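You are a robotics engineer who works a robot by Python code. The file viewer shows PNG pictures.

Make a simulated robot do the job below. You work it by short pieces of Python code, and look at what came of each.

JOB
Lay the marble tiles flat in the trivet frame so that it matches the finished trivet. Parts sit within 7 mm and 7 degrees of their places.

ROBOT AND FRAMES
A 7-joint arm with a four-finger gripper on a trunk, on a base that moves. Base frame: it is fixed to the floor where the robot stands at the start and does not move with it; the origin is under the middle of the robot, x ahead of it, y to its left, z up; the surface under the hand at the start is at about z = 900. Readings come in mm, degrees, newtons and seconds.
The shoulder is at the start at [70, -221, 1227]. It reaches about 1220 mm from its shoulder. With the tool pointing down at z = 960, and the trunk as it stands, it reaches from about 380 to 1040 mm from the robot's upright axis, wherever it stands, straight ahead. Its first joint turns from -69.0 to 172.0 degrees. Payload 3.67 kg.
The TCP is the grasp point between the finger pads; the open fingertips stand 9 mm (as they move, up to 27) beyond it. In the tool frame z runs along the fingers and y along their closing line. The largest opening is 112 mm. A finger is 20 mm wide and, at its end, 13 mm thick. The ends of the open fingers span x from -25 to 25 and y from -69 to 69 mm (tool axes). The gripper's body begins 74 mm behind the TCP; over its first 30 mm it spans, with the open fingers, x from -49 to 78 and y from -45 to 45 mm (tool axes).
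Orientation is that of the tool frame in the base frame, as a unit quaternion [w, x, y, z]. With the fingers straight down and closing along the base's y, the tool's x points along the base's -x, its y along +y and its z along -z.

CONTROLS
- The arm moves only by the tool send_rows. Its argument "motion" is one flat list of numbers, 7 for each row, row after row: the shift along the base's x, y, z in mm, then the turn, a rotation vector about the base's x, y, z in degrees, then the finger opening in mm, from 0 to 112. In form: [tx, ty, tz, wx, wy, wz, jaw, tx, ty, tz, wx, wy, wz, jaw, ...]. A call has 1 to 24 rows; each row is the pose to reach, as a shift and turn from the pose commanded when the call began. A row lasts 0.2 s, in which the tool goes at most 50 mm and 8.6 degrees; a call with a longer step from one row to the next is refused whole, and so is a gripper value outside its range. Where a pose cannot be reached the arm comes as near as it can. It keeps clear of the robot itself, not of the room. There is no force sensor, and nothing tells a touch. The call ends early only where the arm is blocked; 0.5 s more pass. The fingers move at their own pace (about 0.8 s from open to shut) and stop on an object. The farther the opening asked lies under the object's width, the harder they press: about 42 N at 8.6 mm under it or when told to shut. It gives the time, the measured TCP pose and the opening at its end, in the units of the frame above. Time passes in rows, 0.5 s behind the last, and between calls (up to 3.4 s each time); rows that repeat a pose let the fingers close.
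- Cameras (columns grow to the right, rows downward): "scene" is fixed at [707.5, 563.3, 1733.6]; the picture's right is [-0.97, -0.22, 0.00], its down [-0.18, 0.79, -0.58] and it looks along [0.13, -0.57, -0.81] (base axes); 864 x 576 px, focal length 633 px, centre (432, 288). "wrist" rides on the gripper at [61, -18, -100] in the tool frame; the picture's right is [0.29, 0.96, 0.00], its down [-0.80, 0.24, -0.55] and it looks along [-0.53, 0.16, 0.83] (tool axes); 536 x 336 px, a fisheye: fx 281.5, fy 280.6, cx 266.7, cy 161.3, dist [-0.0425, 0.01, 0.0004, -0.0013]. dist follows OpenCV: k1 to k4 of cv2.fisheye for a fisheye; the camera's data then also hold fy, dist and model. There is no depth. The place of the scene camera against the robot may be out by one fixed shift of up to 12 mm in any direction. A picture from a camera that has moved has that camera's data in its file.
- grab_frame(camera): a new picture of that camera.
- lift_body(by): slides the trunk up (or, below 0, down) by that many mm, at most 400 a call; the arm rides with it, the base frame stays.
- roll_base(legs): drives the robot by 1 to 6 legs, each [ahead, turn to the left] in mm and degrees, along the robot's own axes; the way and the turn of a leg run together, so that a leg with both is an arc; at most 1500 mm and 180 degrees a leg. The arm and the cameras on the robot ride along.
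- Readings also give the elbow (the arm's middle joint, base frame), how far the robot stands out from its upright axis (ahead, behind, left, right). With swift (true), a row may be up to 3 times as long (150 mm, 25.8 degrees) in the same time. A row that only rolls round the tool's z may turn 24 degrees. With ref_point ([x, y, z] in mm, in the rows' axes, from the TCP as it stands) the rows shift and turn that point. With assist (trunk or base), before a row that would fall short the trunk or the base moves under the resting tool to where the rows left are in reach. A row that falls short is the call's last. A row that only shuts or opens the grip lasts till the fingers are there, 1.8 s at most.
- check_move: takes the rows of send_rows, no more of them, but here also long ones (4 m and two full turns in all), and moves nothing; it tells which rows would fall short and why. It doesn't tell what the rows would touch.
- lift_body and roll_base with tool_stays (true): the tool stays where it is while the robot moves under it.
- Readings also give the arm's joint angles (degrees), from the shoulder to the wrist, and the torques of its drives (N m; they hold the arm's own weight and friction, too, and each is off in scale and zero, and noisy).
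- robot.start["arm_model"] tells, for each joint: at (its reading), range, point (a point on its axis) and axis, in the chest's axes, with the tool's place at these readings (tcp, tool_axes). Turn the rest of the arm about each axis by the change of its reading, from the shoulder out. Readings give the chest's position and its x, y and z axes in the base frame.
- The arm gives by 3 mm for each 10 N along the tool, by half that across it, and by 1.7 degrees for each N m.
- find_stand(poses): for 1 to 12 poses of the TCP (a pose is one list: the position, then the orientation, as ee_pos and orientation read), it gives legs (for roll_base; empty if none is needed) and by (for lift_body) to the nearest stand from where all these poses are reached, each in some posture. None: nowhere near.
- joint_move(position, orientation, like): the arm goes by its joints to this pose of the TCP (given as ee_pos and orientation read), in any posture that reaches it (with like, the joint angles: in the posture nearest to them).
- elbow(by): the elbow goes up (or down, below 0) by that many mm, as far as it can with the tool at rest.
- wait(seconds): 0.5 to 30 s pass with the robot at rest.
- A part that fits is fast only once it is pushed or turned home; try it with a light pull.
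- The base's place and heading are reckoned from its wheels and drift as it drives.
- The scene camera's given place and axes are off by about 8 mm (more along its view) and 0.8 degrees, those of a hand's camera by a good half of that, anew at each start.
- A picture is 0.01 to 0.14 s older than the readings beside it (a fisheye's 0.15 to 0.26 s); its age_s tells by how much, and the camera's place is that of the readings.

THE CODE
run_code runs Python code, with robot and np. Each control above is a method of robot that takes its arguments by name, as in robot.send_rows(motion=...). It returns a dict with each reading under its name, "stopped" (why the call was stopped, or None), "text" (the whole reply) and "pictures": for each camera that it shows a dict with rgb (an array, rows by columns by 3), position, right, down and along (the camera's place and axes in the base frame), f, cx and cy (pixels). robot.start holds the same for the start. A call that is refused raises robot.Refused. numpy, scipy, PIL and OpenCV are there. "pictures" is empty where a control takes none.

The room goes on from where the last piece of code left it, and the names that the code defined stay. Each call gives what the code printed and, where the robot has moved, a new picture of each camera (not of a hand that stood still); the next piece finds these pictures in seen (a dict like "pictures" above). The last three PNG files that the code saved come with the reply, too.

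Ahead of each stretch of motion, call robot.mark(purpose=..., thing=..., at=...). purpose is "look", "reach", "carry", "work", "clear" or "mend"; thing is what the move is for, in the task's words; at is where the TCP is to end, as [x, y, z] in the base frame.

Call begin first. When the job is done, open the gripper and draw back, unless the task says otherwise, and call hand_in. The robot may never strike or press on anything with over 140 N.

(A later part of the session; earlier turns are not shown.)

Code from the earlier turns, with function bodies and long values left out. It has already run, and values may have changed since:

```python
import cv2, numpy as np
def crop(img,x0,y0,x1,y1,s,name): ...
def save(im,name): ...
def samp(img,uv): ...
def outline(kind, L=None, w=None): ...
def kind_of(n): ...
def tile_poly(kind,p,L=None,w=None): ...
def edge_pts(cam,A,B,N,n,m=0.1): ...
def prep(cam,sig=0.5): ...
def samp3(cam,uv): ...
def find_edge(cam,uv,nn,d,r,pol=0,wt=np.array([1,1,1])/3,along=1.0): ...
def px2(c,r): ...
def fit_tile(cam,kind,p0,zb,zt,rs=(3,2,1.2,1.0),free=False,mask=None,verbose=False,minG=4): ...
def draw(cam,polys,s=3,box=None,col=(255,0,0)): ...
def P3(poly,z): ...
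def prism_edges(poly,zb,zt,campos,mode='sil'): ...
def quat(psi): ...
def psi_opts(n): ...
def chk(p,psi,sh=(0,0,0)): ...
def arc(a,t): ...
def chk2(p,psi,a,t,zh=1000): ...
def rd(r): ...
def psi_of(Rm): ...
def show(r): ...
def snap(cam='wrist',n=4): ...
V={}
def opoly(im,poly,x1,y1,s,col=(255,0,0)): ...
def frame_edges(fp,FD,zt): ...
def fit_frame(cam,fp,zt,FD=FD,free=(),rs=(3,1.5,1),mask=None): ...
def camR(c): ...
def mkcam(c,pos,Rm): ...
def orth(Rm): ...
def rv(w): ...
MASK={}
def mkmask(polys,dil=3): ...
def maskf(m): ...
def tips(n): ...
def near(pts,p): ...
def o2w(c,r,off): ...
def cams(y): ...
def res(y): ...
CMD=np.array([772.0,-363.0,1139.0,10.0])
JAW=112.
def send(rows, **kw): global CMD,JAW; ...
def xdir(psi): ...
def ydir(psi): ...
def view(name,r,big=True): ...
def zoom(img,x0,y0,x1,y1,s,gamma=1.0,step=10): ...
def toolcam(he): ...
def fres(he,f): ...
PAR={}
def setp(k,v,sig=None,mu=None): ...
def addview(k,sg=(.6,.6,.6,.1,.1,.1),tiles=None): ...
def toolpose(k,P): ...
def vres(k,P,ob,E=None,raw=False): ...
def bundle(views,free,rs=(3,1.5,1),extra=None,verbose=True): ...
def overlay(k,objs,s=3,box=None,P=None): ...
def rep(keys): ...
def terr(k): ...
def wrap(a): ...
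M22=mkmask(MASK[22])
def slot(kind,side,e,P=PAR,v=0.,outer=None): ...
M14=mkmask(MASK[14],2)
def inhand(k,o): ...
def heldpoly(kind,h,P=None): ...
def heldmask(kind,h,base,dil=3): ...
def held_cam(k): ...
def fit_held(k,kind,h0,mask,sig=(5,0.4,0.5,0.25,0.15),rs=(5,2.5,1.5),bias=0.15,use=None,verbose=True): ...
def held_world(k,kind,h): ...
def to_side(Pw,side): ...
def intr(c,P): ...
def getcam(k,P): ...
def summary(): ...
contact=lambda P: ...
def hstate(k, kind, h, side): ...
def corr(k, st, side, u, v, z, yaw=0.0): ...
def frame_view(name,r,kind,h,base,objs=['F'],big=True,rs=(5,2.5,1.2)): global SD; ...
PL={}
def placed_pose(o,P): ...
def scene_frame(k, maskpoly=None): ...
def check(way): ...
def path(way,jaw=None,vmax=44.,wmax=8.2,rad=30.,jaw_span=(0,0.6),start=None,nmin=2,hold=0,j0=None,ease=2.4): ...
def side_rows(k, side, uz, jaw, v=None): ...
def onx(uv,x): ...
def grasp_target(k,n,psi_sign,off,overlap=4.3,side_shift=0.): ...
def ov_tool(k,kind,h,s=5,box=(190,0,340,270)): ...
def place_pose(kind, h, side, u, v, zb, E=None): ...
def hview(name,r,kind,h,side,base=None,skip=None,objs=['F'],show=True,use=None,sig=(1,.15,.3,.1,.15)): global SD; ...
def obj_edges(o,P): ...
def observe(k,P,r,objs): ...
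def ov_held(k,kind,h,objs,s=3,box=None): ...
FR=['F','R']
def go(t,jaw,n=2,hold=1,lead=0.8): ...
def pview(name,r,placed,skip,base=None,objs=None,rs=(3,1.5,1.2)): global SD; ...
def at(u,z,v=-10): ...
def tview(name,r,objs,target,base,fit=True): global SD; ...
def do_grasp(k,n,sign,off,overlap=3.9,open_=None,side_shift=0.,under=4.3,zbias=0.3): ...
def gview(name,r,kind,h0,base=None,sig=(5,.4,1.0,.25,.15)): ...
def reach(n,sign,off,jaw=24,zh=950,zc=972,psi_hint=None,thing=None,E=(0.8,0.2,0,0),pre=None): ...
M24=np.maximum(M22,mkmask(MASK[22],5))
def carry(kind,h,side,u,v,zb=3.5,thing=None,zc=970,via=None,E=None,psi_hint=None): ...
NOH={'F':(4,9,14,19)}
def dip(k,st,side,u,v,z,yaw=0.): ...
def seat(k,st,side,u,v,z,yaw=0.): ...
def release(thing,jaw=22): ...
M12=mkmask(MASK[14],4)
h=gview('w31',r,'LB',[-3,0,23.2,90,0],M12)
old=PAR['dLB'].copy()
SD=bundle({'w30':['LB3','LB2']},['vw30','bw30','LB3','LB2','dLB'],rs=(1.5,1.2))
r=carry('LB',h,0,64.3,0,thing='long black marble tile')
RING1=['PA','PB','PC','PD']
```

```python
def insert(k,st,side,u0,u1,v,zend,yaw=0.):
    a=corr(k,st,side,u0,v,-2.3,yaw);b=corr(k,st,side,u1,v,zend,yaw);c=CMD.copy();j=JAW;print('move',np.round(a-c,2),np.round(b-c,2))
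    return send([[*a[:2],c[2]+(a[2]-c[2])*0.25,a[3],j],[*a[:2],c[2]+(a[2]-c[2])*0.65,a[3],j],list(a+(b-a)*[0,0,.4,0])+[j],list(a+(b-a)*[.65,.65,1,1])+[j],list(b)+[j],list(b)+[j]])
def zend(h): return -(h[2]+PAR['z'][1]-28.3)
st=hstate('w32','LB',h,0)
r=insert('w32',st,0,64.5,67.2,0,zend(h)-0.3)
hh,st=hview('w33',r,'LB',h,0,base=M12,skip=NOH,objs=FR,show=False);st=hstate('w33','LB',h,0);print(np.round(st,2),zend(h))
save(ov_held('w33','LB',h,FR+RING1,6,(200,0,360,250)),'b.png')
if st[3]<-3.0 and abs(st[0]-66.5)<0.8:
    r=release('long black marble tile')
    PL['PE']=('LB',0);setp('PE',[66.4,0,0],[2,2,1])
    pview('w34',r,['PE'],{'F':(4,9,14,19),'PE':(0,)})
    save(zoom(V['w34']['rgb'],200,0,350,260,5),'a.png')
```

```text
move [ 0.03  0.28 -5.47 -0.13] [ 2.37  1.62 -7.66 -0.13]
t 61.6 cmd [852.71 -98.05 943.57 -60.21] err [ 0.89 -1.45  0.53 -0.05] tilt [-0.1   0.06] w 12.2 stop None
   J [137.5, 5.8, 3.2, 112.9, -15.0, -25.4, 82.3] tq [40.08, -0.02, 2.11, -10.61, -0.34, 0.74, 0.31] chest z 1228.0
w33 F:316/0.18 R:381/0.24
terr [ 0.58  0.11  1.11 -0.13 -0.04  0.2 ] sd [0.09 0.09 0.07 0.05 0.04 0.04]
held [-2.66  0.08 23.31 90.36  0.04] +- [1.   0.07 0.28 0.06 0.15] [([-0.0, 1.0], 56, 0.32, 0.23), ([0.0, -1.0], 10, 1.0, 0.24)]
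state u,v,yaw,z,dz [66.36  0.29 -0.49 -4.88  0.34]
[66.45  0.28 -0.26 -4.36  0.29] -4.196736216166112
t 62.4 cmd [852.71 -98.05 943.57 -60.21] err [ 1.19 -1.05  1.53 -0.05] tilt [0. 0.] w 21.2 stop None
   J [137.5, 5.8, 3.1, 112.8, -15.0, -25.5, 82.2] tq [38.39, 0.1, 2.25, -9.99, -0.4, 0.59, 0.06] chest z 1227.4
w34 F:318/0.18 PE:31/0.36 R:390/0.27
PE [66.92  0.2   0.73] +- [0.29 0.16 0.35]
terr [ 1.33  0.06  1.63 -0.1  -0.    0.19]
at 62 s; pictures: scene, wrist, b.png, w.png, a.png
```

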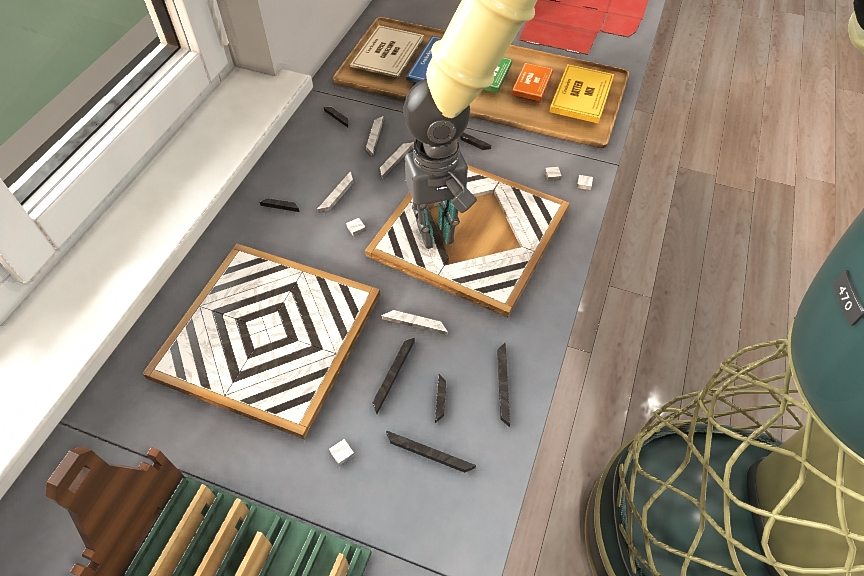

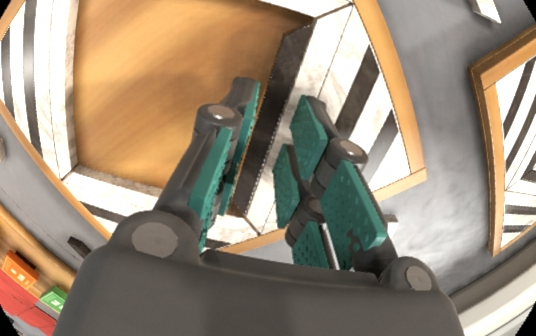

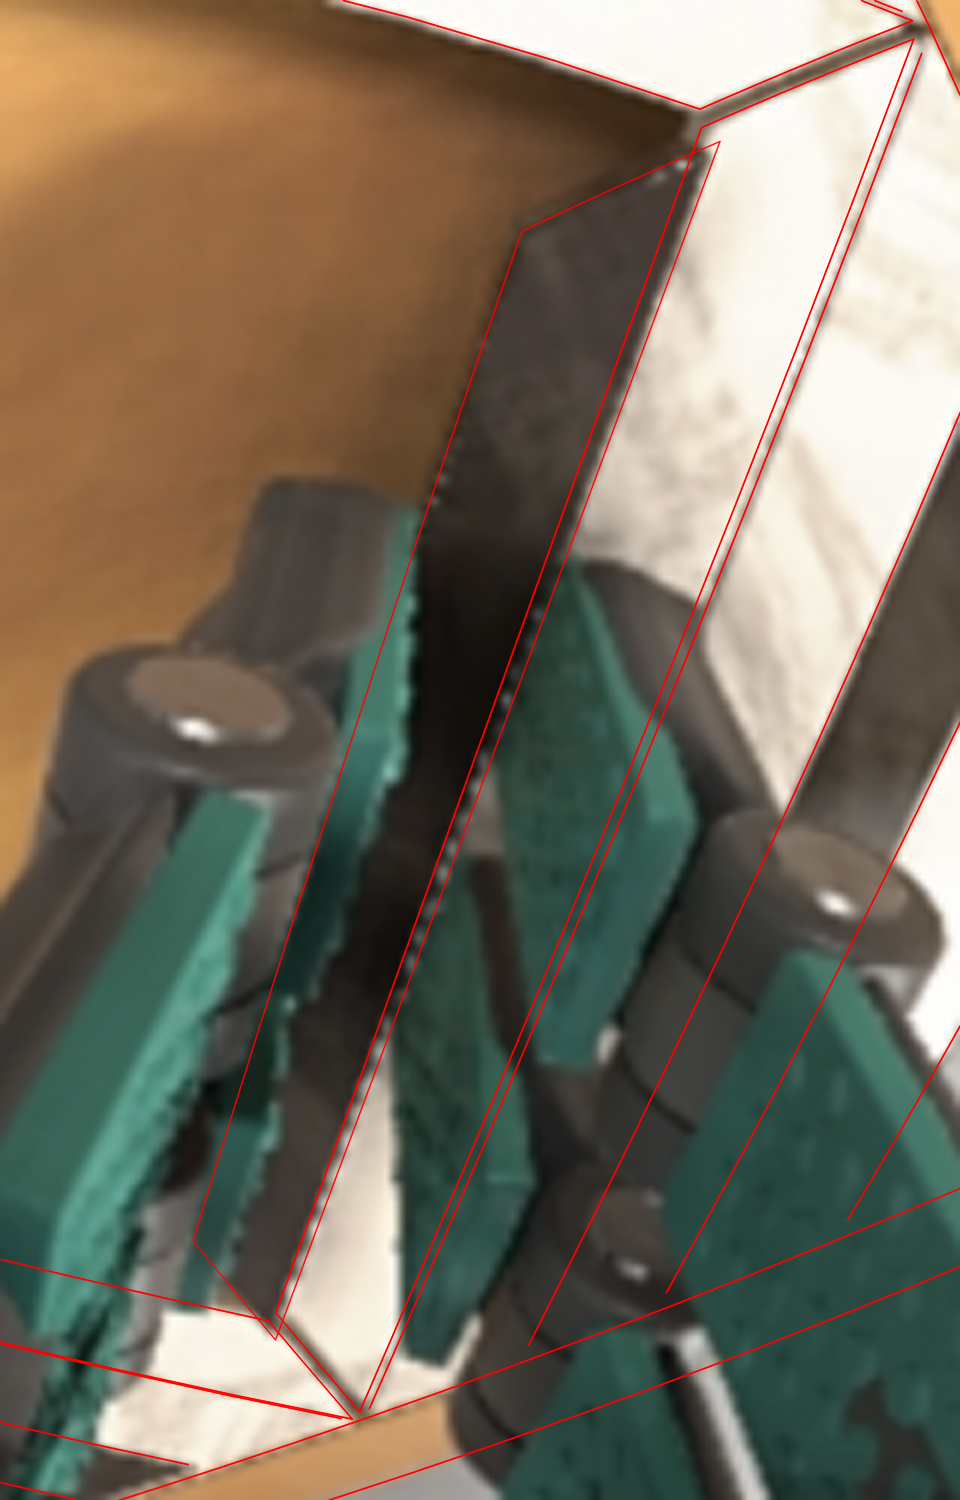

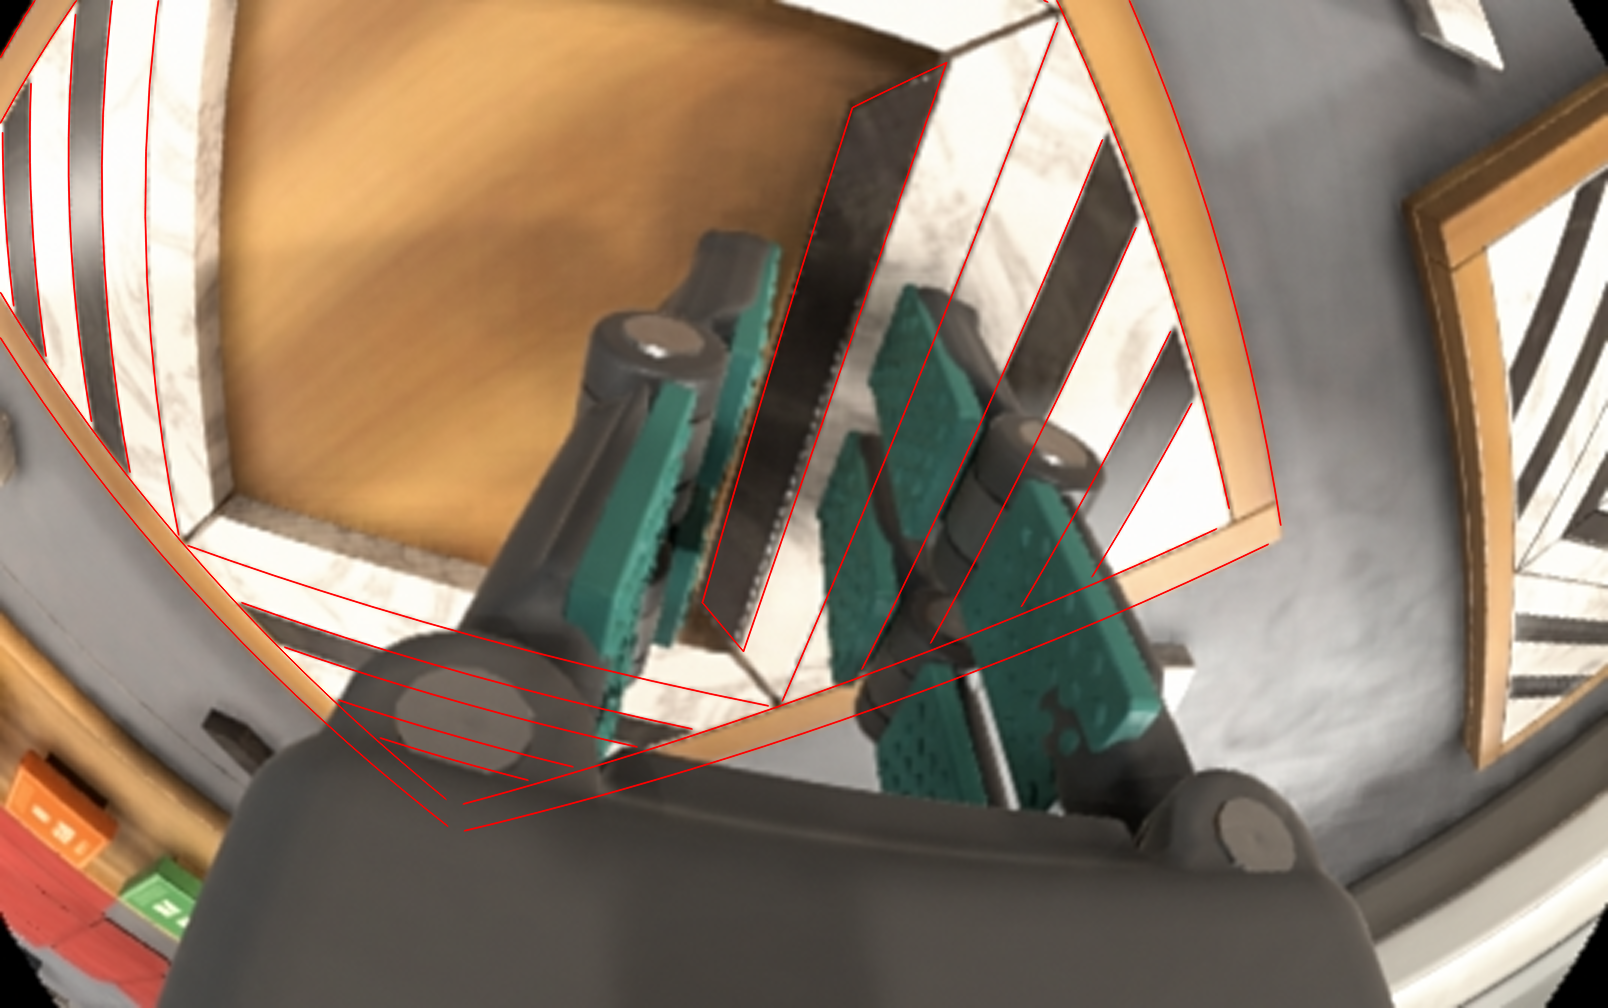

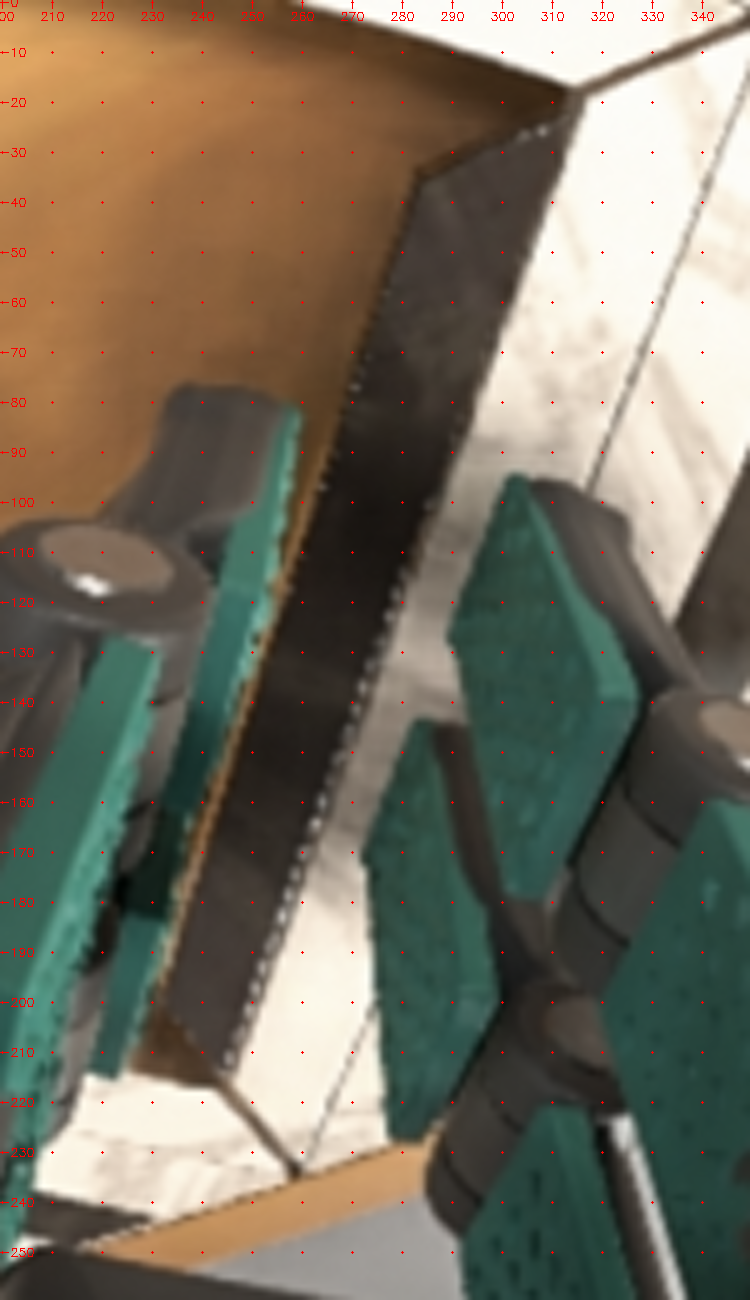

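```python
PAR['PE']=np.array([66.4,0.2,0.]);PAR['PB']=np.array([80.3,0,0.])
r=reach('LB2',1,3,jaw=22,thing='long black marble tile',E=(0.5,1.8,0,0))
tview('w35',r,['LB2','SB1'],'LB2',M24)
```

```text
13 rows, psi -9.2
t 65.4 cmd [779.14 254.83 950.    -9.24] err [ 1.86 -0.93  0.5  -0.16] tilt [-0.01 -0.11] w 21.9 stop None
   J [133.2, -13.3, 28.9, 100.2, -22.1, -35.0, 67.1] tq [40.69, 15.11, 4.28, -12.48, -0.29, 0.04, 0.1] chest z 1226.7
w35 LB2:129/0.35 SB1:97/0.29
terr [ 1.98  0.68  1.13 -0.19  0.05 -0.09] sd [0.2  0.21 0.31 0.11 0.12 0.12] LB2 [782.47 256.47 -99.17] [-0.13  0.32  0.07]
at 65 s; pictures: scene, wrist, w.png
```

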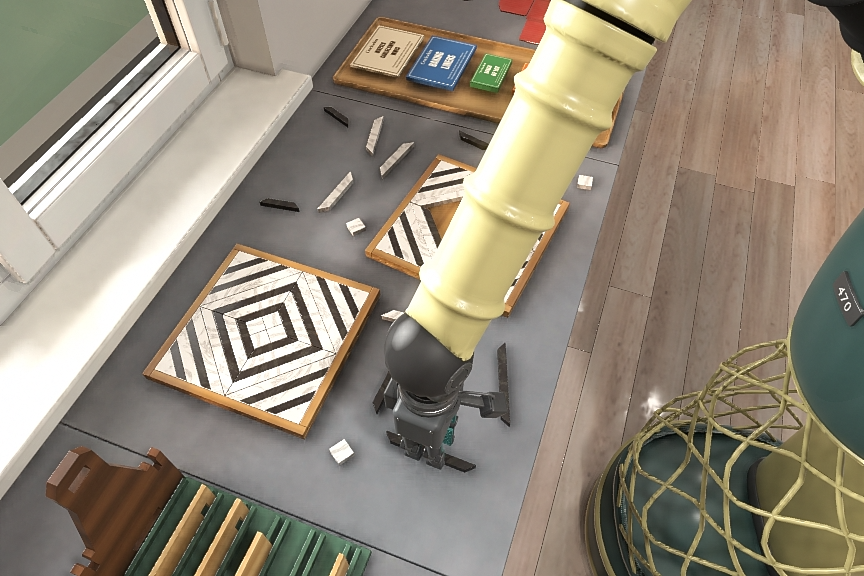

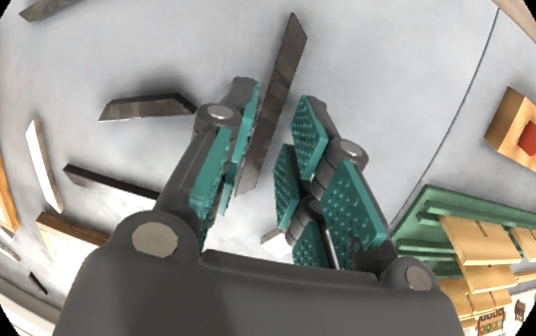

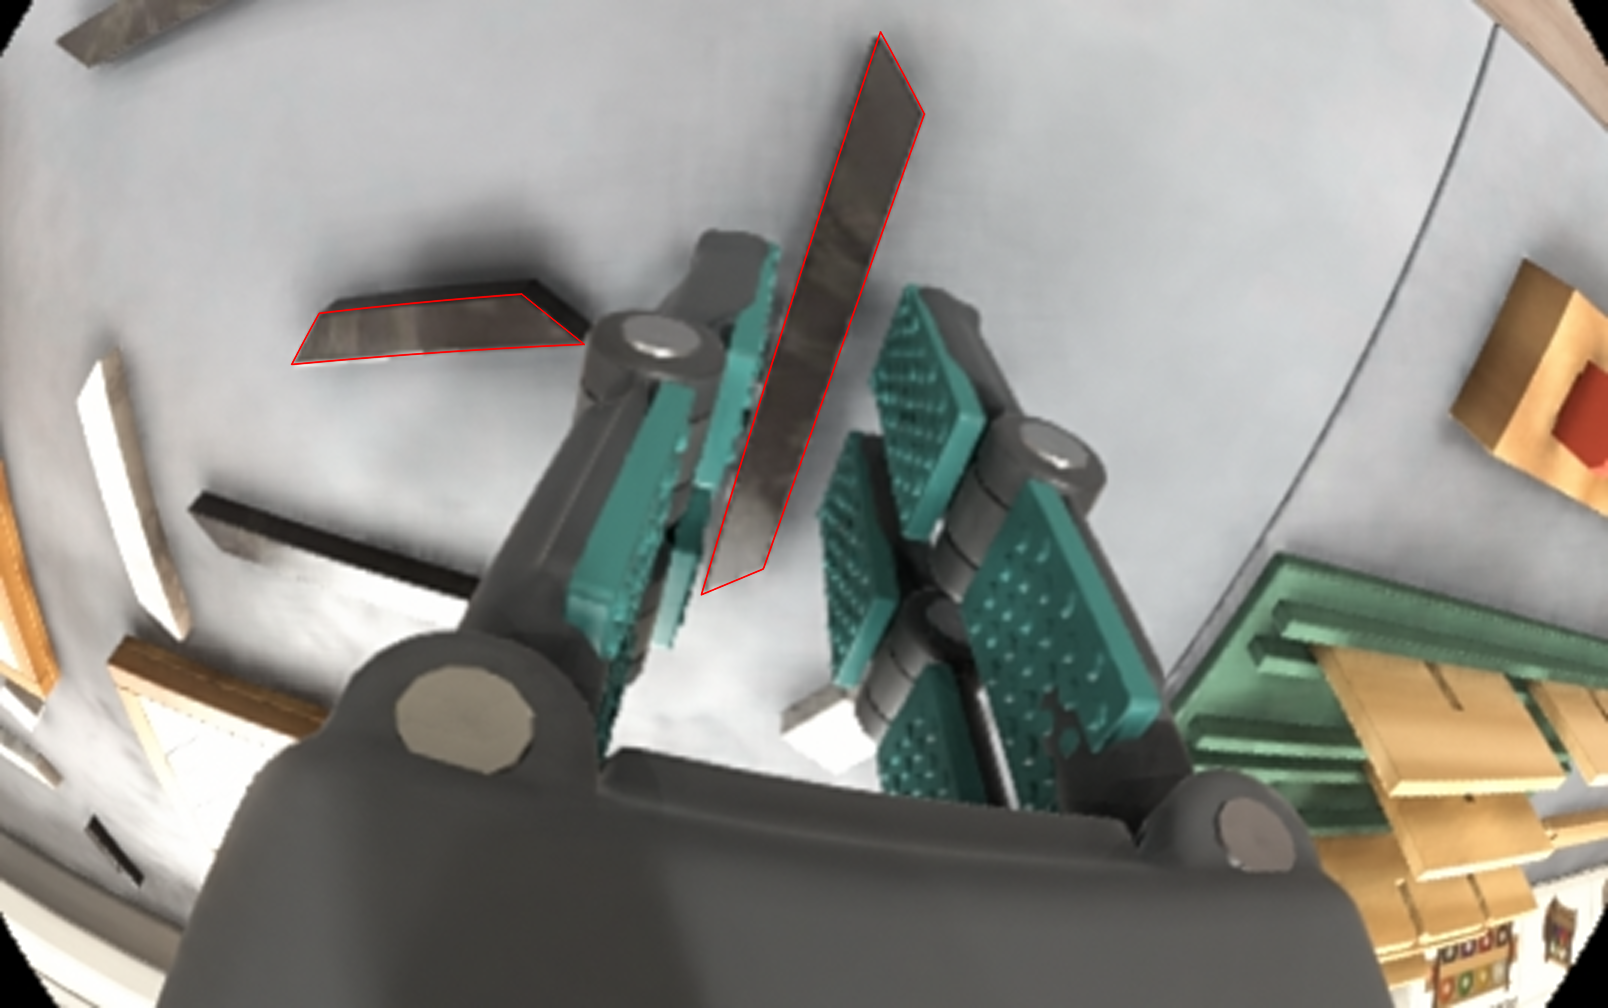

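```python
def gview(name,r,kind,h0,base=None,sig=(5,.25,0.8,.2,.12)):
    base=M14 if base is None else base
    view(name,r,False);V[name]['mask']=base;h=fit_held(name,kind,np.array(h0,float),base,sig=sig,bias=0.42 if kind in('LB','SB') else 0.15);print('overlap',round(27-h[2],2))
    save(ov_tool(name,kind,h,4),'a.png');return h
def hview2(name,r,kind,h,side,base,placed,show=True):
    global SD
    view(name,r,False);V[name]['mask']=heldmask(kind,h,base);V[name]['skip']=dict(NOH);addview(name,(1.5,1.5,1.5,.12,.12,.2))
    SD=bundle({name:FR},['v'+name,'b'+name],rs=(5,2.5,1.2));st=hstate(name,kind,h,side)
    print('terr',np.round(terr(name),2),'sd',np.round(SD['v'+name][:3],2),'state u,v,yaw,z,dz',np.round(st,2))
    if show: save(ov_held(name,kind,h,FR+placed),'w.png')
    return st
def gripok(r,kind): return abs(r['gripper_width']-PAR['d'+kind][1]-0.3)<1.0 and not r['stopped']
r=do_grasp('w35','LB2',1,4,overlap=3.6,zbias=1.2)
h=gview('w36',r,'LB',[-4,0,23.3,-90,0],M12)
PLD=RING1+['PE']
if gripok(r,'LB') and 2<27-h[2]<5.5:
    r=carry('LB',h,-1,65.0,0,thing='long black marble tile')
    st=hview2('w37',r,'LB',h,-1,M12,PLD)
```

```text
move [ -2.6    1.6  -19.42   0.26]
t 67.0 cmd [776.54 256.43 930.58  -8.98] err [ 0.96 -0.43 -0.18  0.03] tilt [-0.01 -0.11] w 12.1 stop None
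   J [131.8, -14.3, 28.2, 100.0, -22.3, -33.4, 67.0] tq [40.92, 14.55, 4.18, -10.5, -0.35, 0.1, 0.22] chest z 1226.7
held [ -3.6    0.23  22.73 -90.12   0.  ] +- [0.09 0.1  0.53 0.06 0.12] [([-0.0, -1.0], 18, 0.07, 0.45), ([0.0, 1.0], 26, -0.02, 0.1), ([0.7, 0.7], 17, 0.0, 0.07)]
overlap 4.27
15 rows to [ 827.5 -184.2  951.2   29.7]
t 70.6 cmd [ 827.5  -184.15  951.17   29.67] err [-0.2  -0.15 -0.57 -0.23] tilt [-0.06  0.22] w 12.1 stop None
   J [140.2, 27.4, 8.3, 117.6, -52.5, -33.7, 16.2] tq [37.03, -9.84, 6.91, -8.36, -0.46, 0.11, 0.2] chest z 1226.6
w37 F:525/0.14 R:526/0.18
terr [ 0.7   0.31  0.39 -0.16 -0.2   0.16] sd [0.06 0.05 0.06] state u,v,yaw,z,dz [64.8  -0.6  -0.16  2.59  0.23]
at 71 s; pictures: scene, wrist, a.png, w.png
```

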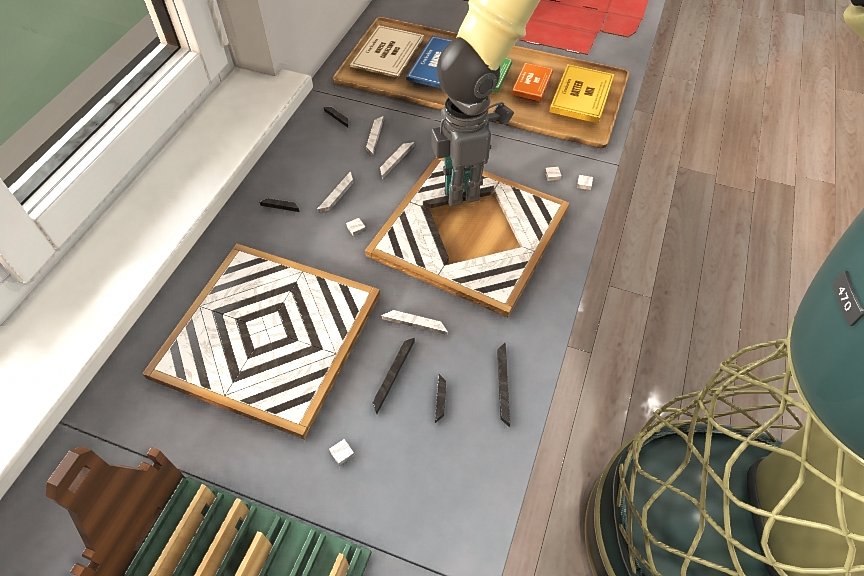

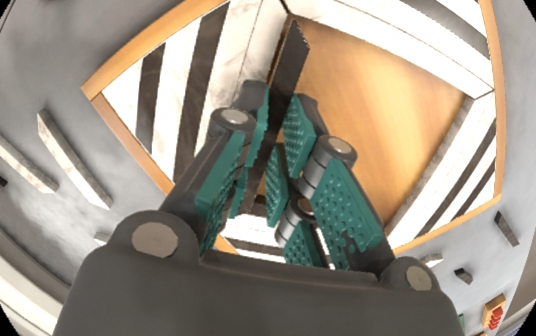

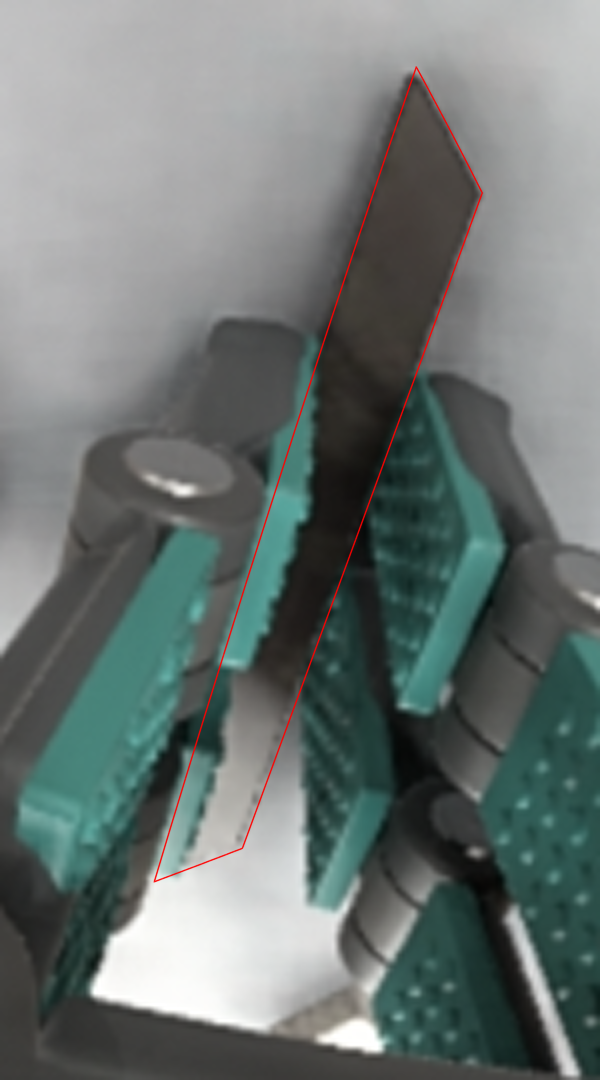

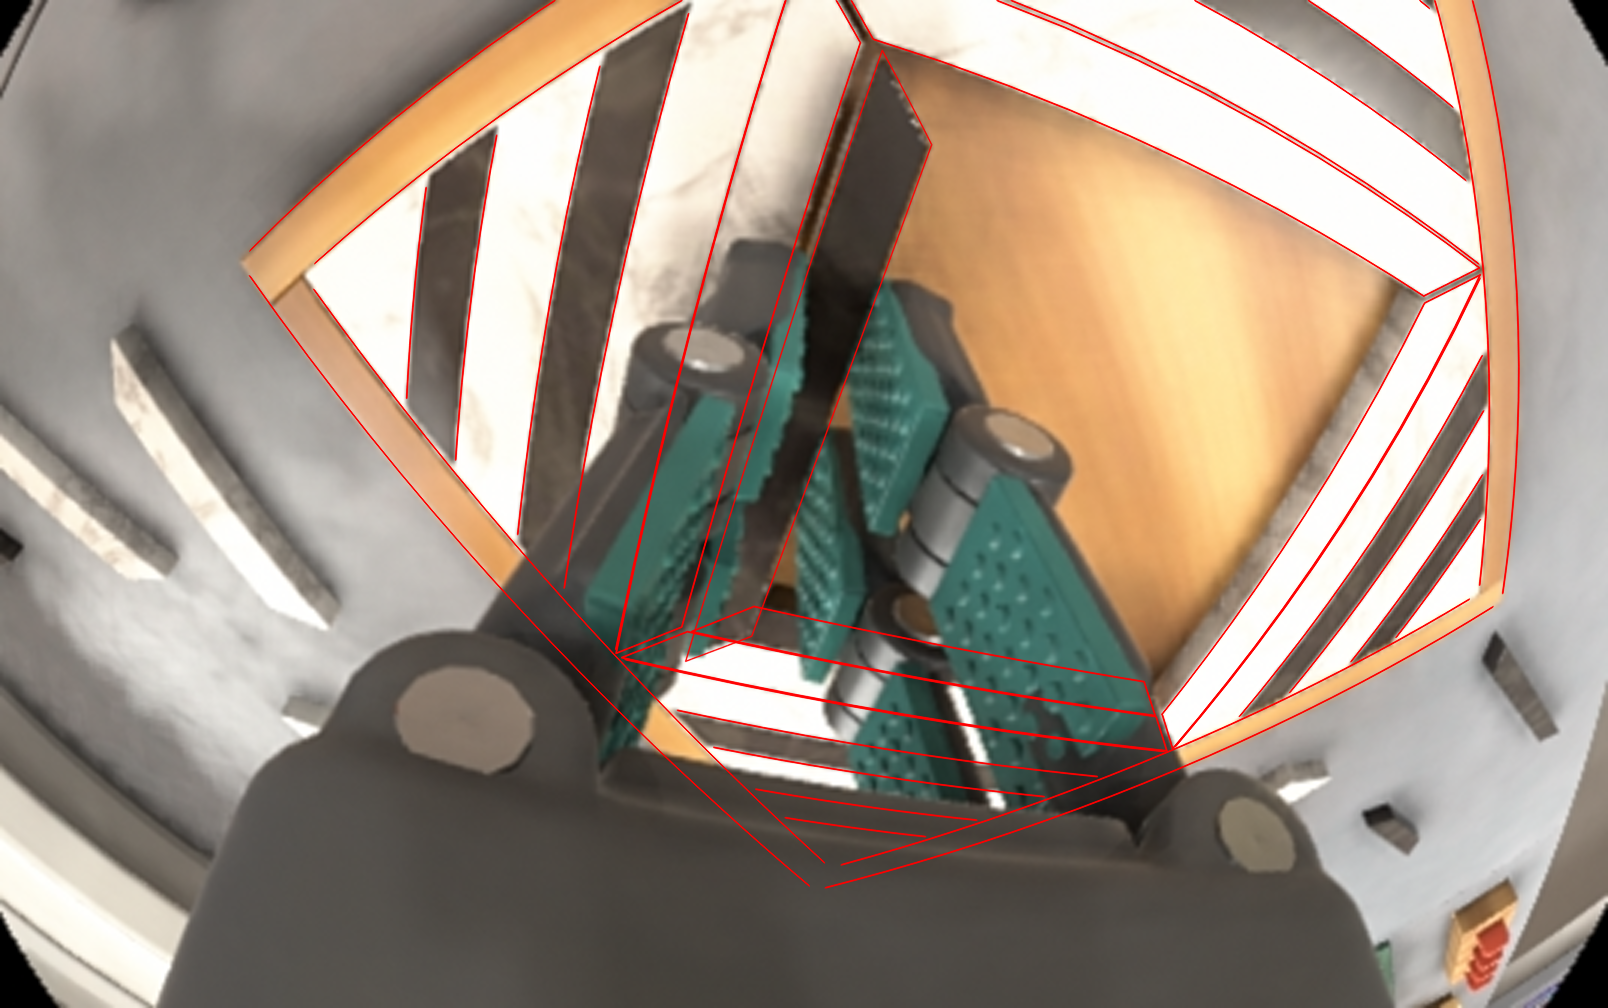

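```python
def finish(kind,h,side,k,st,u0,uw,v,base,thing,name,nk,tol=0.8,push=0.8):
    global PLD
    r=insert(k,st,side,u0,uw+push,v,zend(h)-0.3)
    st=hview2(nk,r,kind,h,side,base,PLD,show=False)
    save(ov_held(nk,kind,h,FR+PLD,5,(200,0,360,250)),'b.png')
    if st[3]<zend(h)+1.5 and abs(st[0]-uw)<tol:
        r=release(thing)
        PL[name]=(kind,side);setp(name,[st[0],st[1],0],[2,2,1]);PLD=PLD+[name]
        view(nk+'r',r,False);V[nk+'r']['mask']=M22;V[nk+'r']['skip']=dict(NOH);addview(nk+'r',(1.5,1.5,1.5,.12,.12,.2))
        bundle({nk+'r':FR},['v'+nk+'r','b'+nk+'r'],rs=(5,2.5,1.2),verbose=False)
        a=ov_held(nk+'r',None,None,[name],5,(190,0,350,250));b=zoom(V[nk+'r']['rgb'],190,0,350,250,5,0.8,step=1000)
        save(np.hstack([a,b]),'a.png');print('released')
    else: print('NOT released')
    return st
st=finish('LB',h,-1,'w37',st,65.0,66.5,0.1,M12,'long black marble tile','PF','w38')
```

```text
move [ 0.7   0.15 -4.89  0.16] [ 1.84 -1.84 -7.03  0.16]
t 71.9 cmd [ 829.33 -186.    944.15   29.83] err [ 0.17  0.9   1.05 -0.03] tilt [-0.28  0.16] w 12.1 stop None
   J [139.4, 27.7, 8.4, 117.2, -53.0, -33.5, 16.1] tq [37.72, -8.52, 7.61, -10.0, -0.66, 0.17, 0.3] chest z 1226.3
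w38 F:502/0.13 R:520/0.18
terr [-0.14  1.14  0.58 -0.21 -0.23  0.18] sd [0.06 0.04 0.06] state u,v,yaw,z,dz [66.14 -0.23 -0.05 -4.25  0.27]
t 72.7 cmd [ 829.33 -186.    944.15   29.83] err [ 1.07 -0.8   1.25 -0.03] tilt [-0.08 -0.14] w 21.8 stop None
   J [139.5, 27.3, 8.2, 117.2, -53.2, -33.4, 16.4] tq [36.93, -10.05, 6.65, -7.55, -0.53, 0.01, 0.19] chest z 1226.3
released
at 73 s; pictures: scene, wrist, b.png, a.png
```

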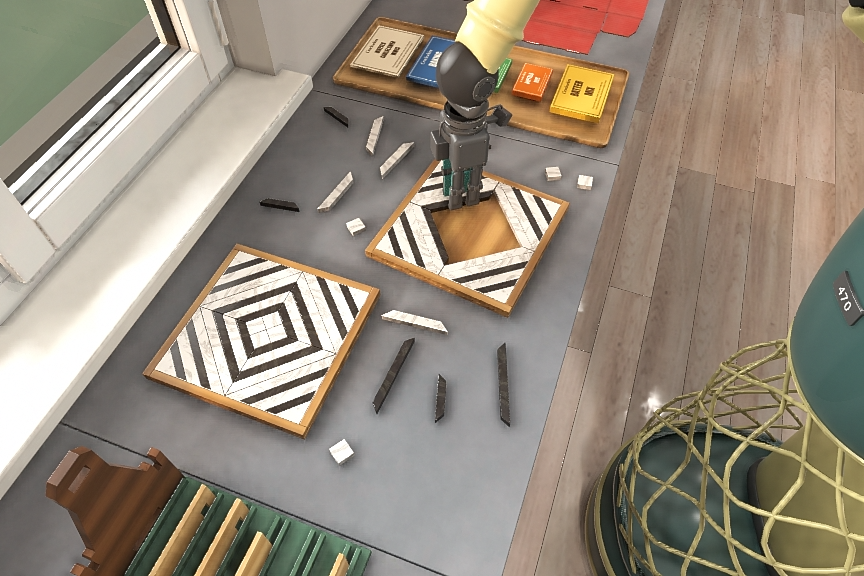

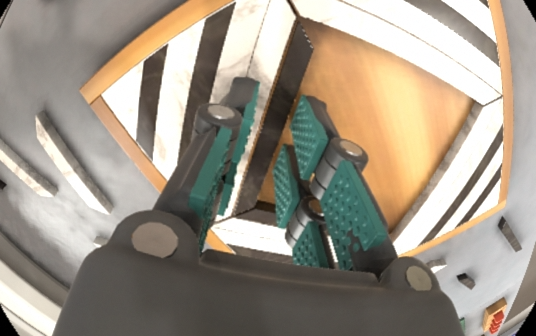

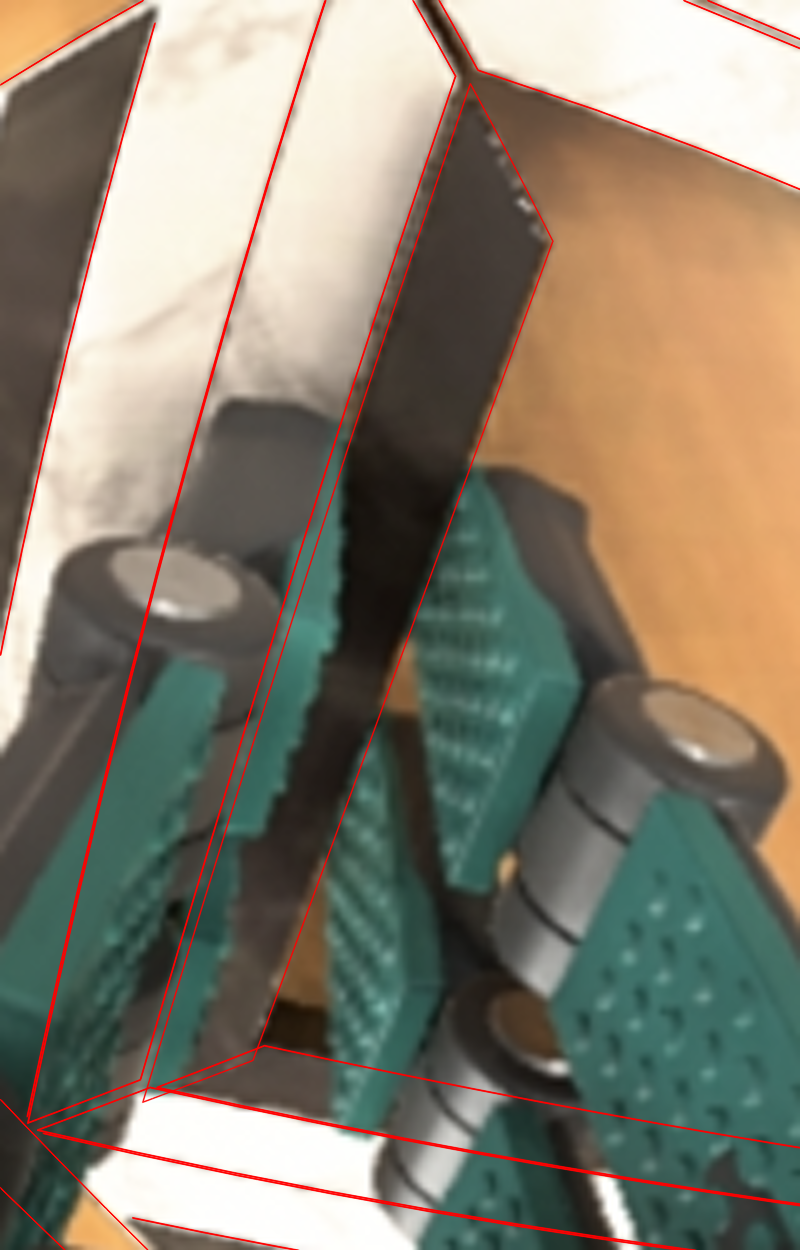

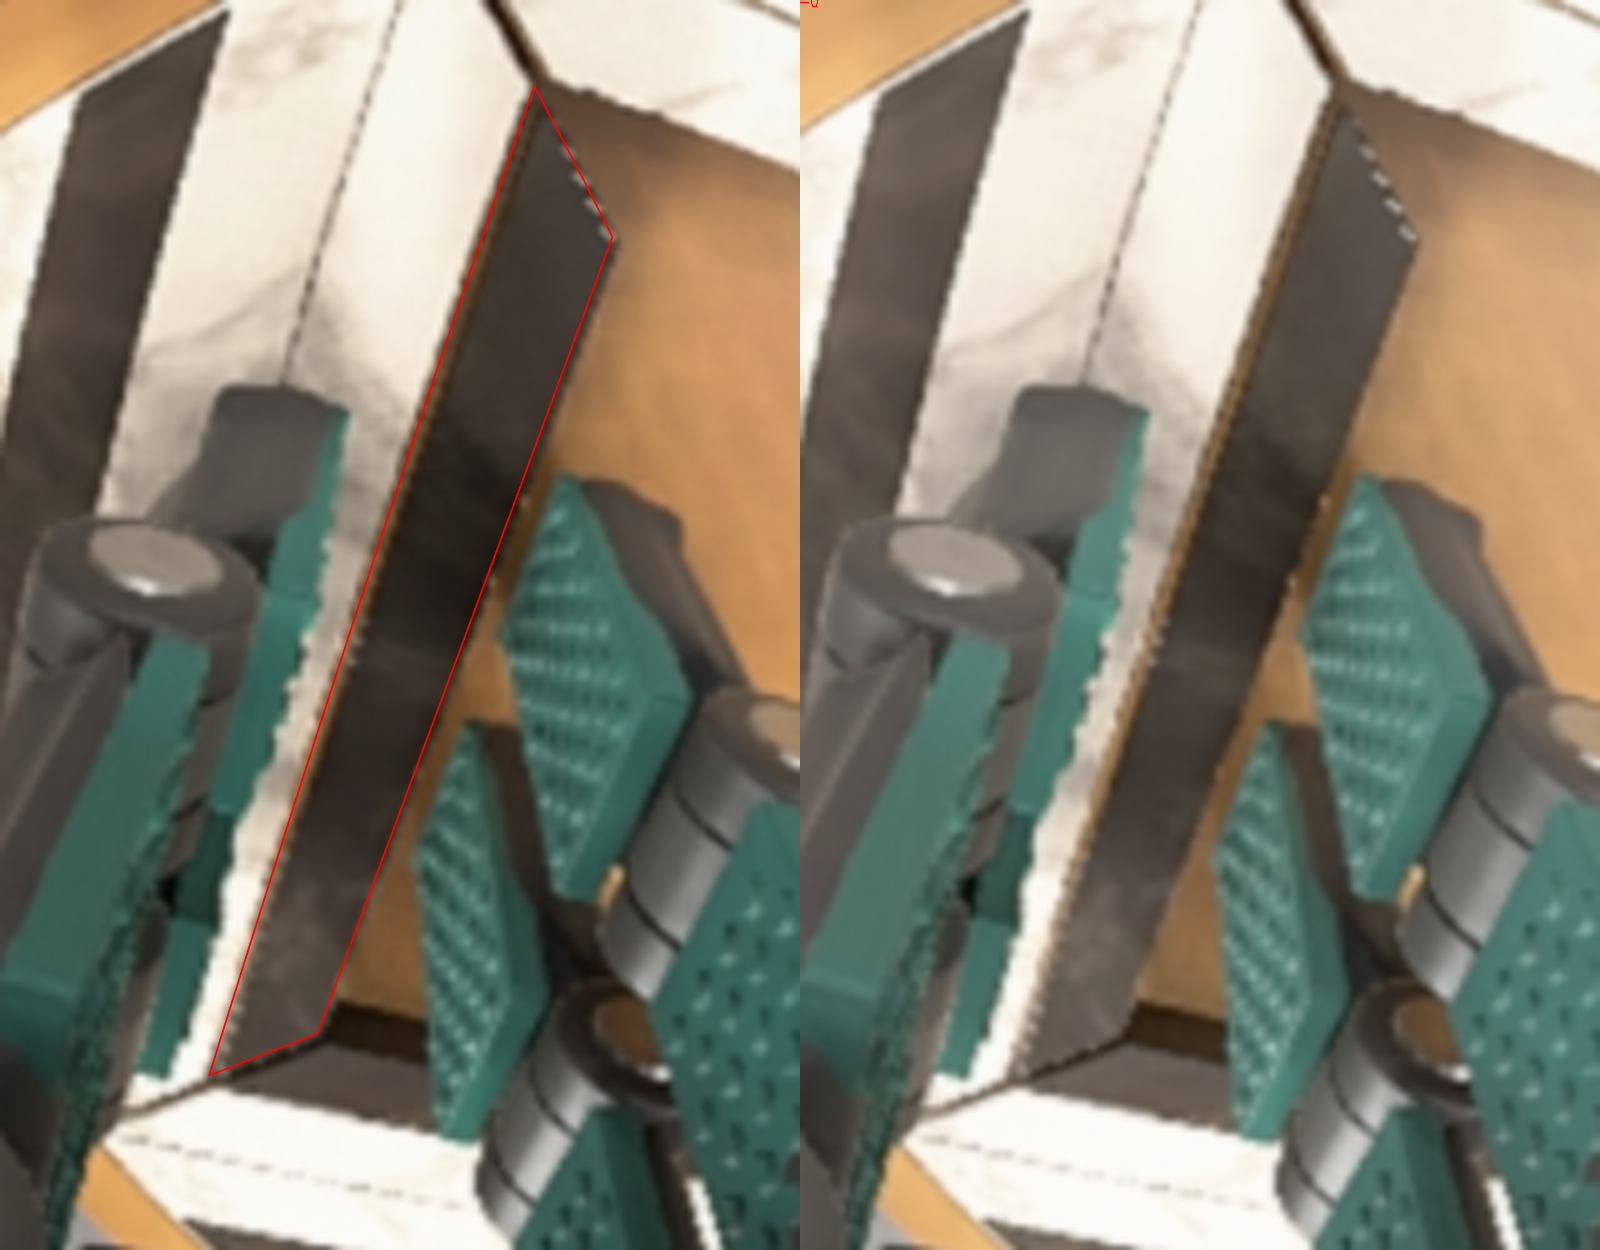

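```python
PAR['PF']=np.array([65.4,-0.3,0.])
r=reach('LB1',-1,3,jaw=22,thing='long black marble tile',E=(1.0,1.0,0,0))
tview('w39',r,['LB1','MW1','SB1'],'LB1',M24)
```

```text
12 rows, psi 79.9
t 75.3 cmd [857.1  150.94 950.    79.88] err [ 4.2  -0.74  0.3  -0.02] tilt [-0.16  0.01] w 21.8 stop None
   J [123.3, 9.2, 37.5, 99.3, -52.8, -46.4, -11.4] tq [46.18, 4.47, 11.16, -9.38, -0.36, 0.07, 0.21] chest z 1226.8
w39 LB1:120/0.23 MW1:7/0.18 SB1:38/0.37
terr [ 3.43 -0.91  1.16 -0.18 -0.1  -0.01] sd [0.23 0.24 0.29 0.11 0.12 0.15] LB1 [858.54 154.87 169.53] [-0.09 -0.02 -0.36]
at 75 s; pictures: scene, wrist, w.png
```

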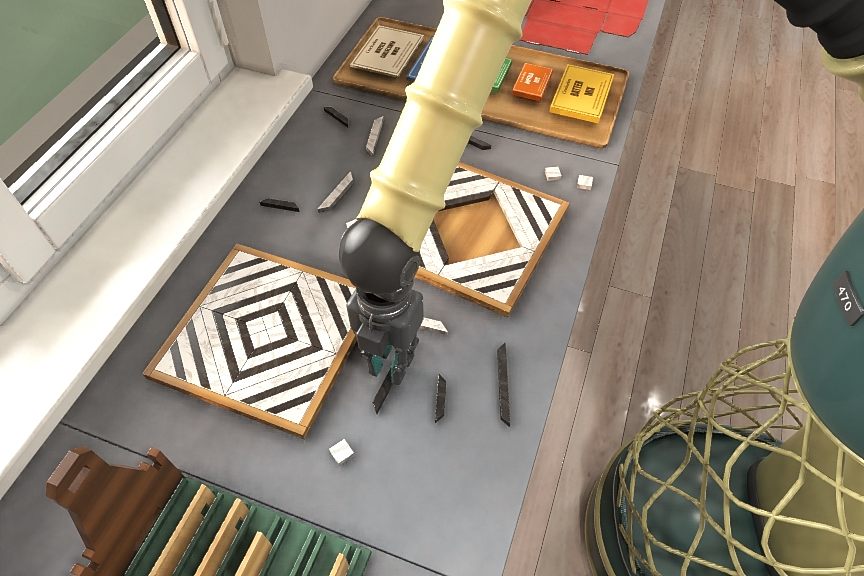

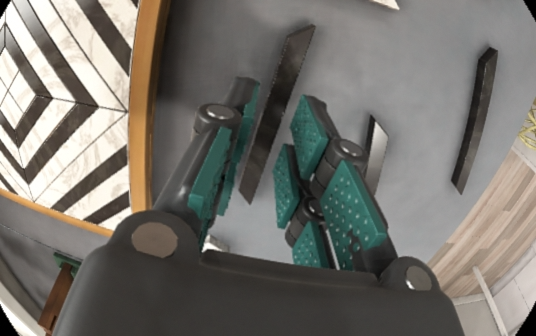

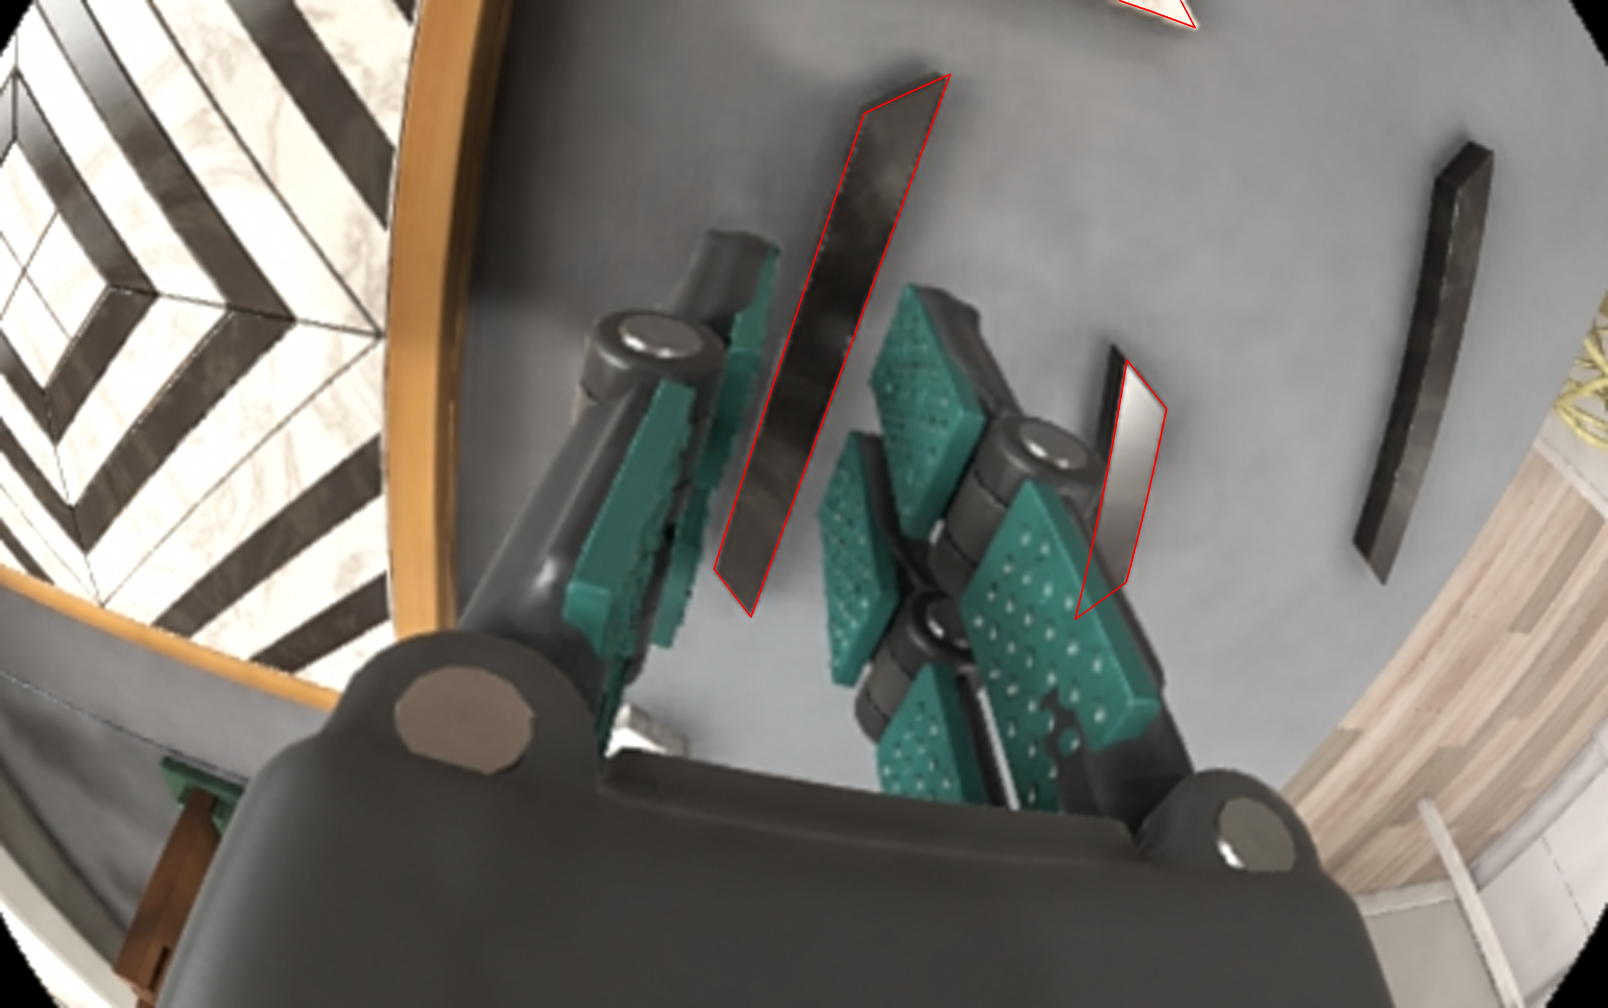

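```python
r=do_grasp('w39','LB1',-1,3,overlap=3.4,zbias=1.0)
h=gview('w40',r,'LB',[-3,0,23.3,90,0],M12)
if gripok(r,'LB') and 2<27-h[2]<5.5:
    EF=np.array([0.8,0.4,0.9,0.0])
    r=carry('LB',h,1,65.2,-0.4,thing='long black marble tile')
    st=hview2('w41',r,'LB',h,1,M12,PLD)
```

```text
move [ -2.54   1.89 -19.14  -0.18]
t 76.9 cmd [854.57 152.83 930.86  79.71] err [ 1.73 -0.63 -0.96  0.07] tilt [-0.16  0.01] w 12.1 stop None
   J [122.2, 8.2, 36.6, 99.4, -53.4, -44.7, -10.5] tq [46.52, 4.74, 11.12, -9.14, -0.24, -0.04, -0.02] chest z 1226.8
held [-1.74  0.11 21.47 90.08 -0.04] +- [0.1  0.05 0.22 0.06 0.12] [([-0.0, 1.0], 52, -0.14, 0.21), ([0.7, -0.7], 16, -0.0, 0.08), ([0.0, -1.0], 4, -0.68, 0.04), ([-0.7, -0.7], 4, 0.01, 0.08)]
overlap 5.53
at 77 s; pictures: scene, wrist, a.png
```

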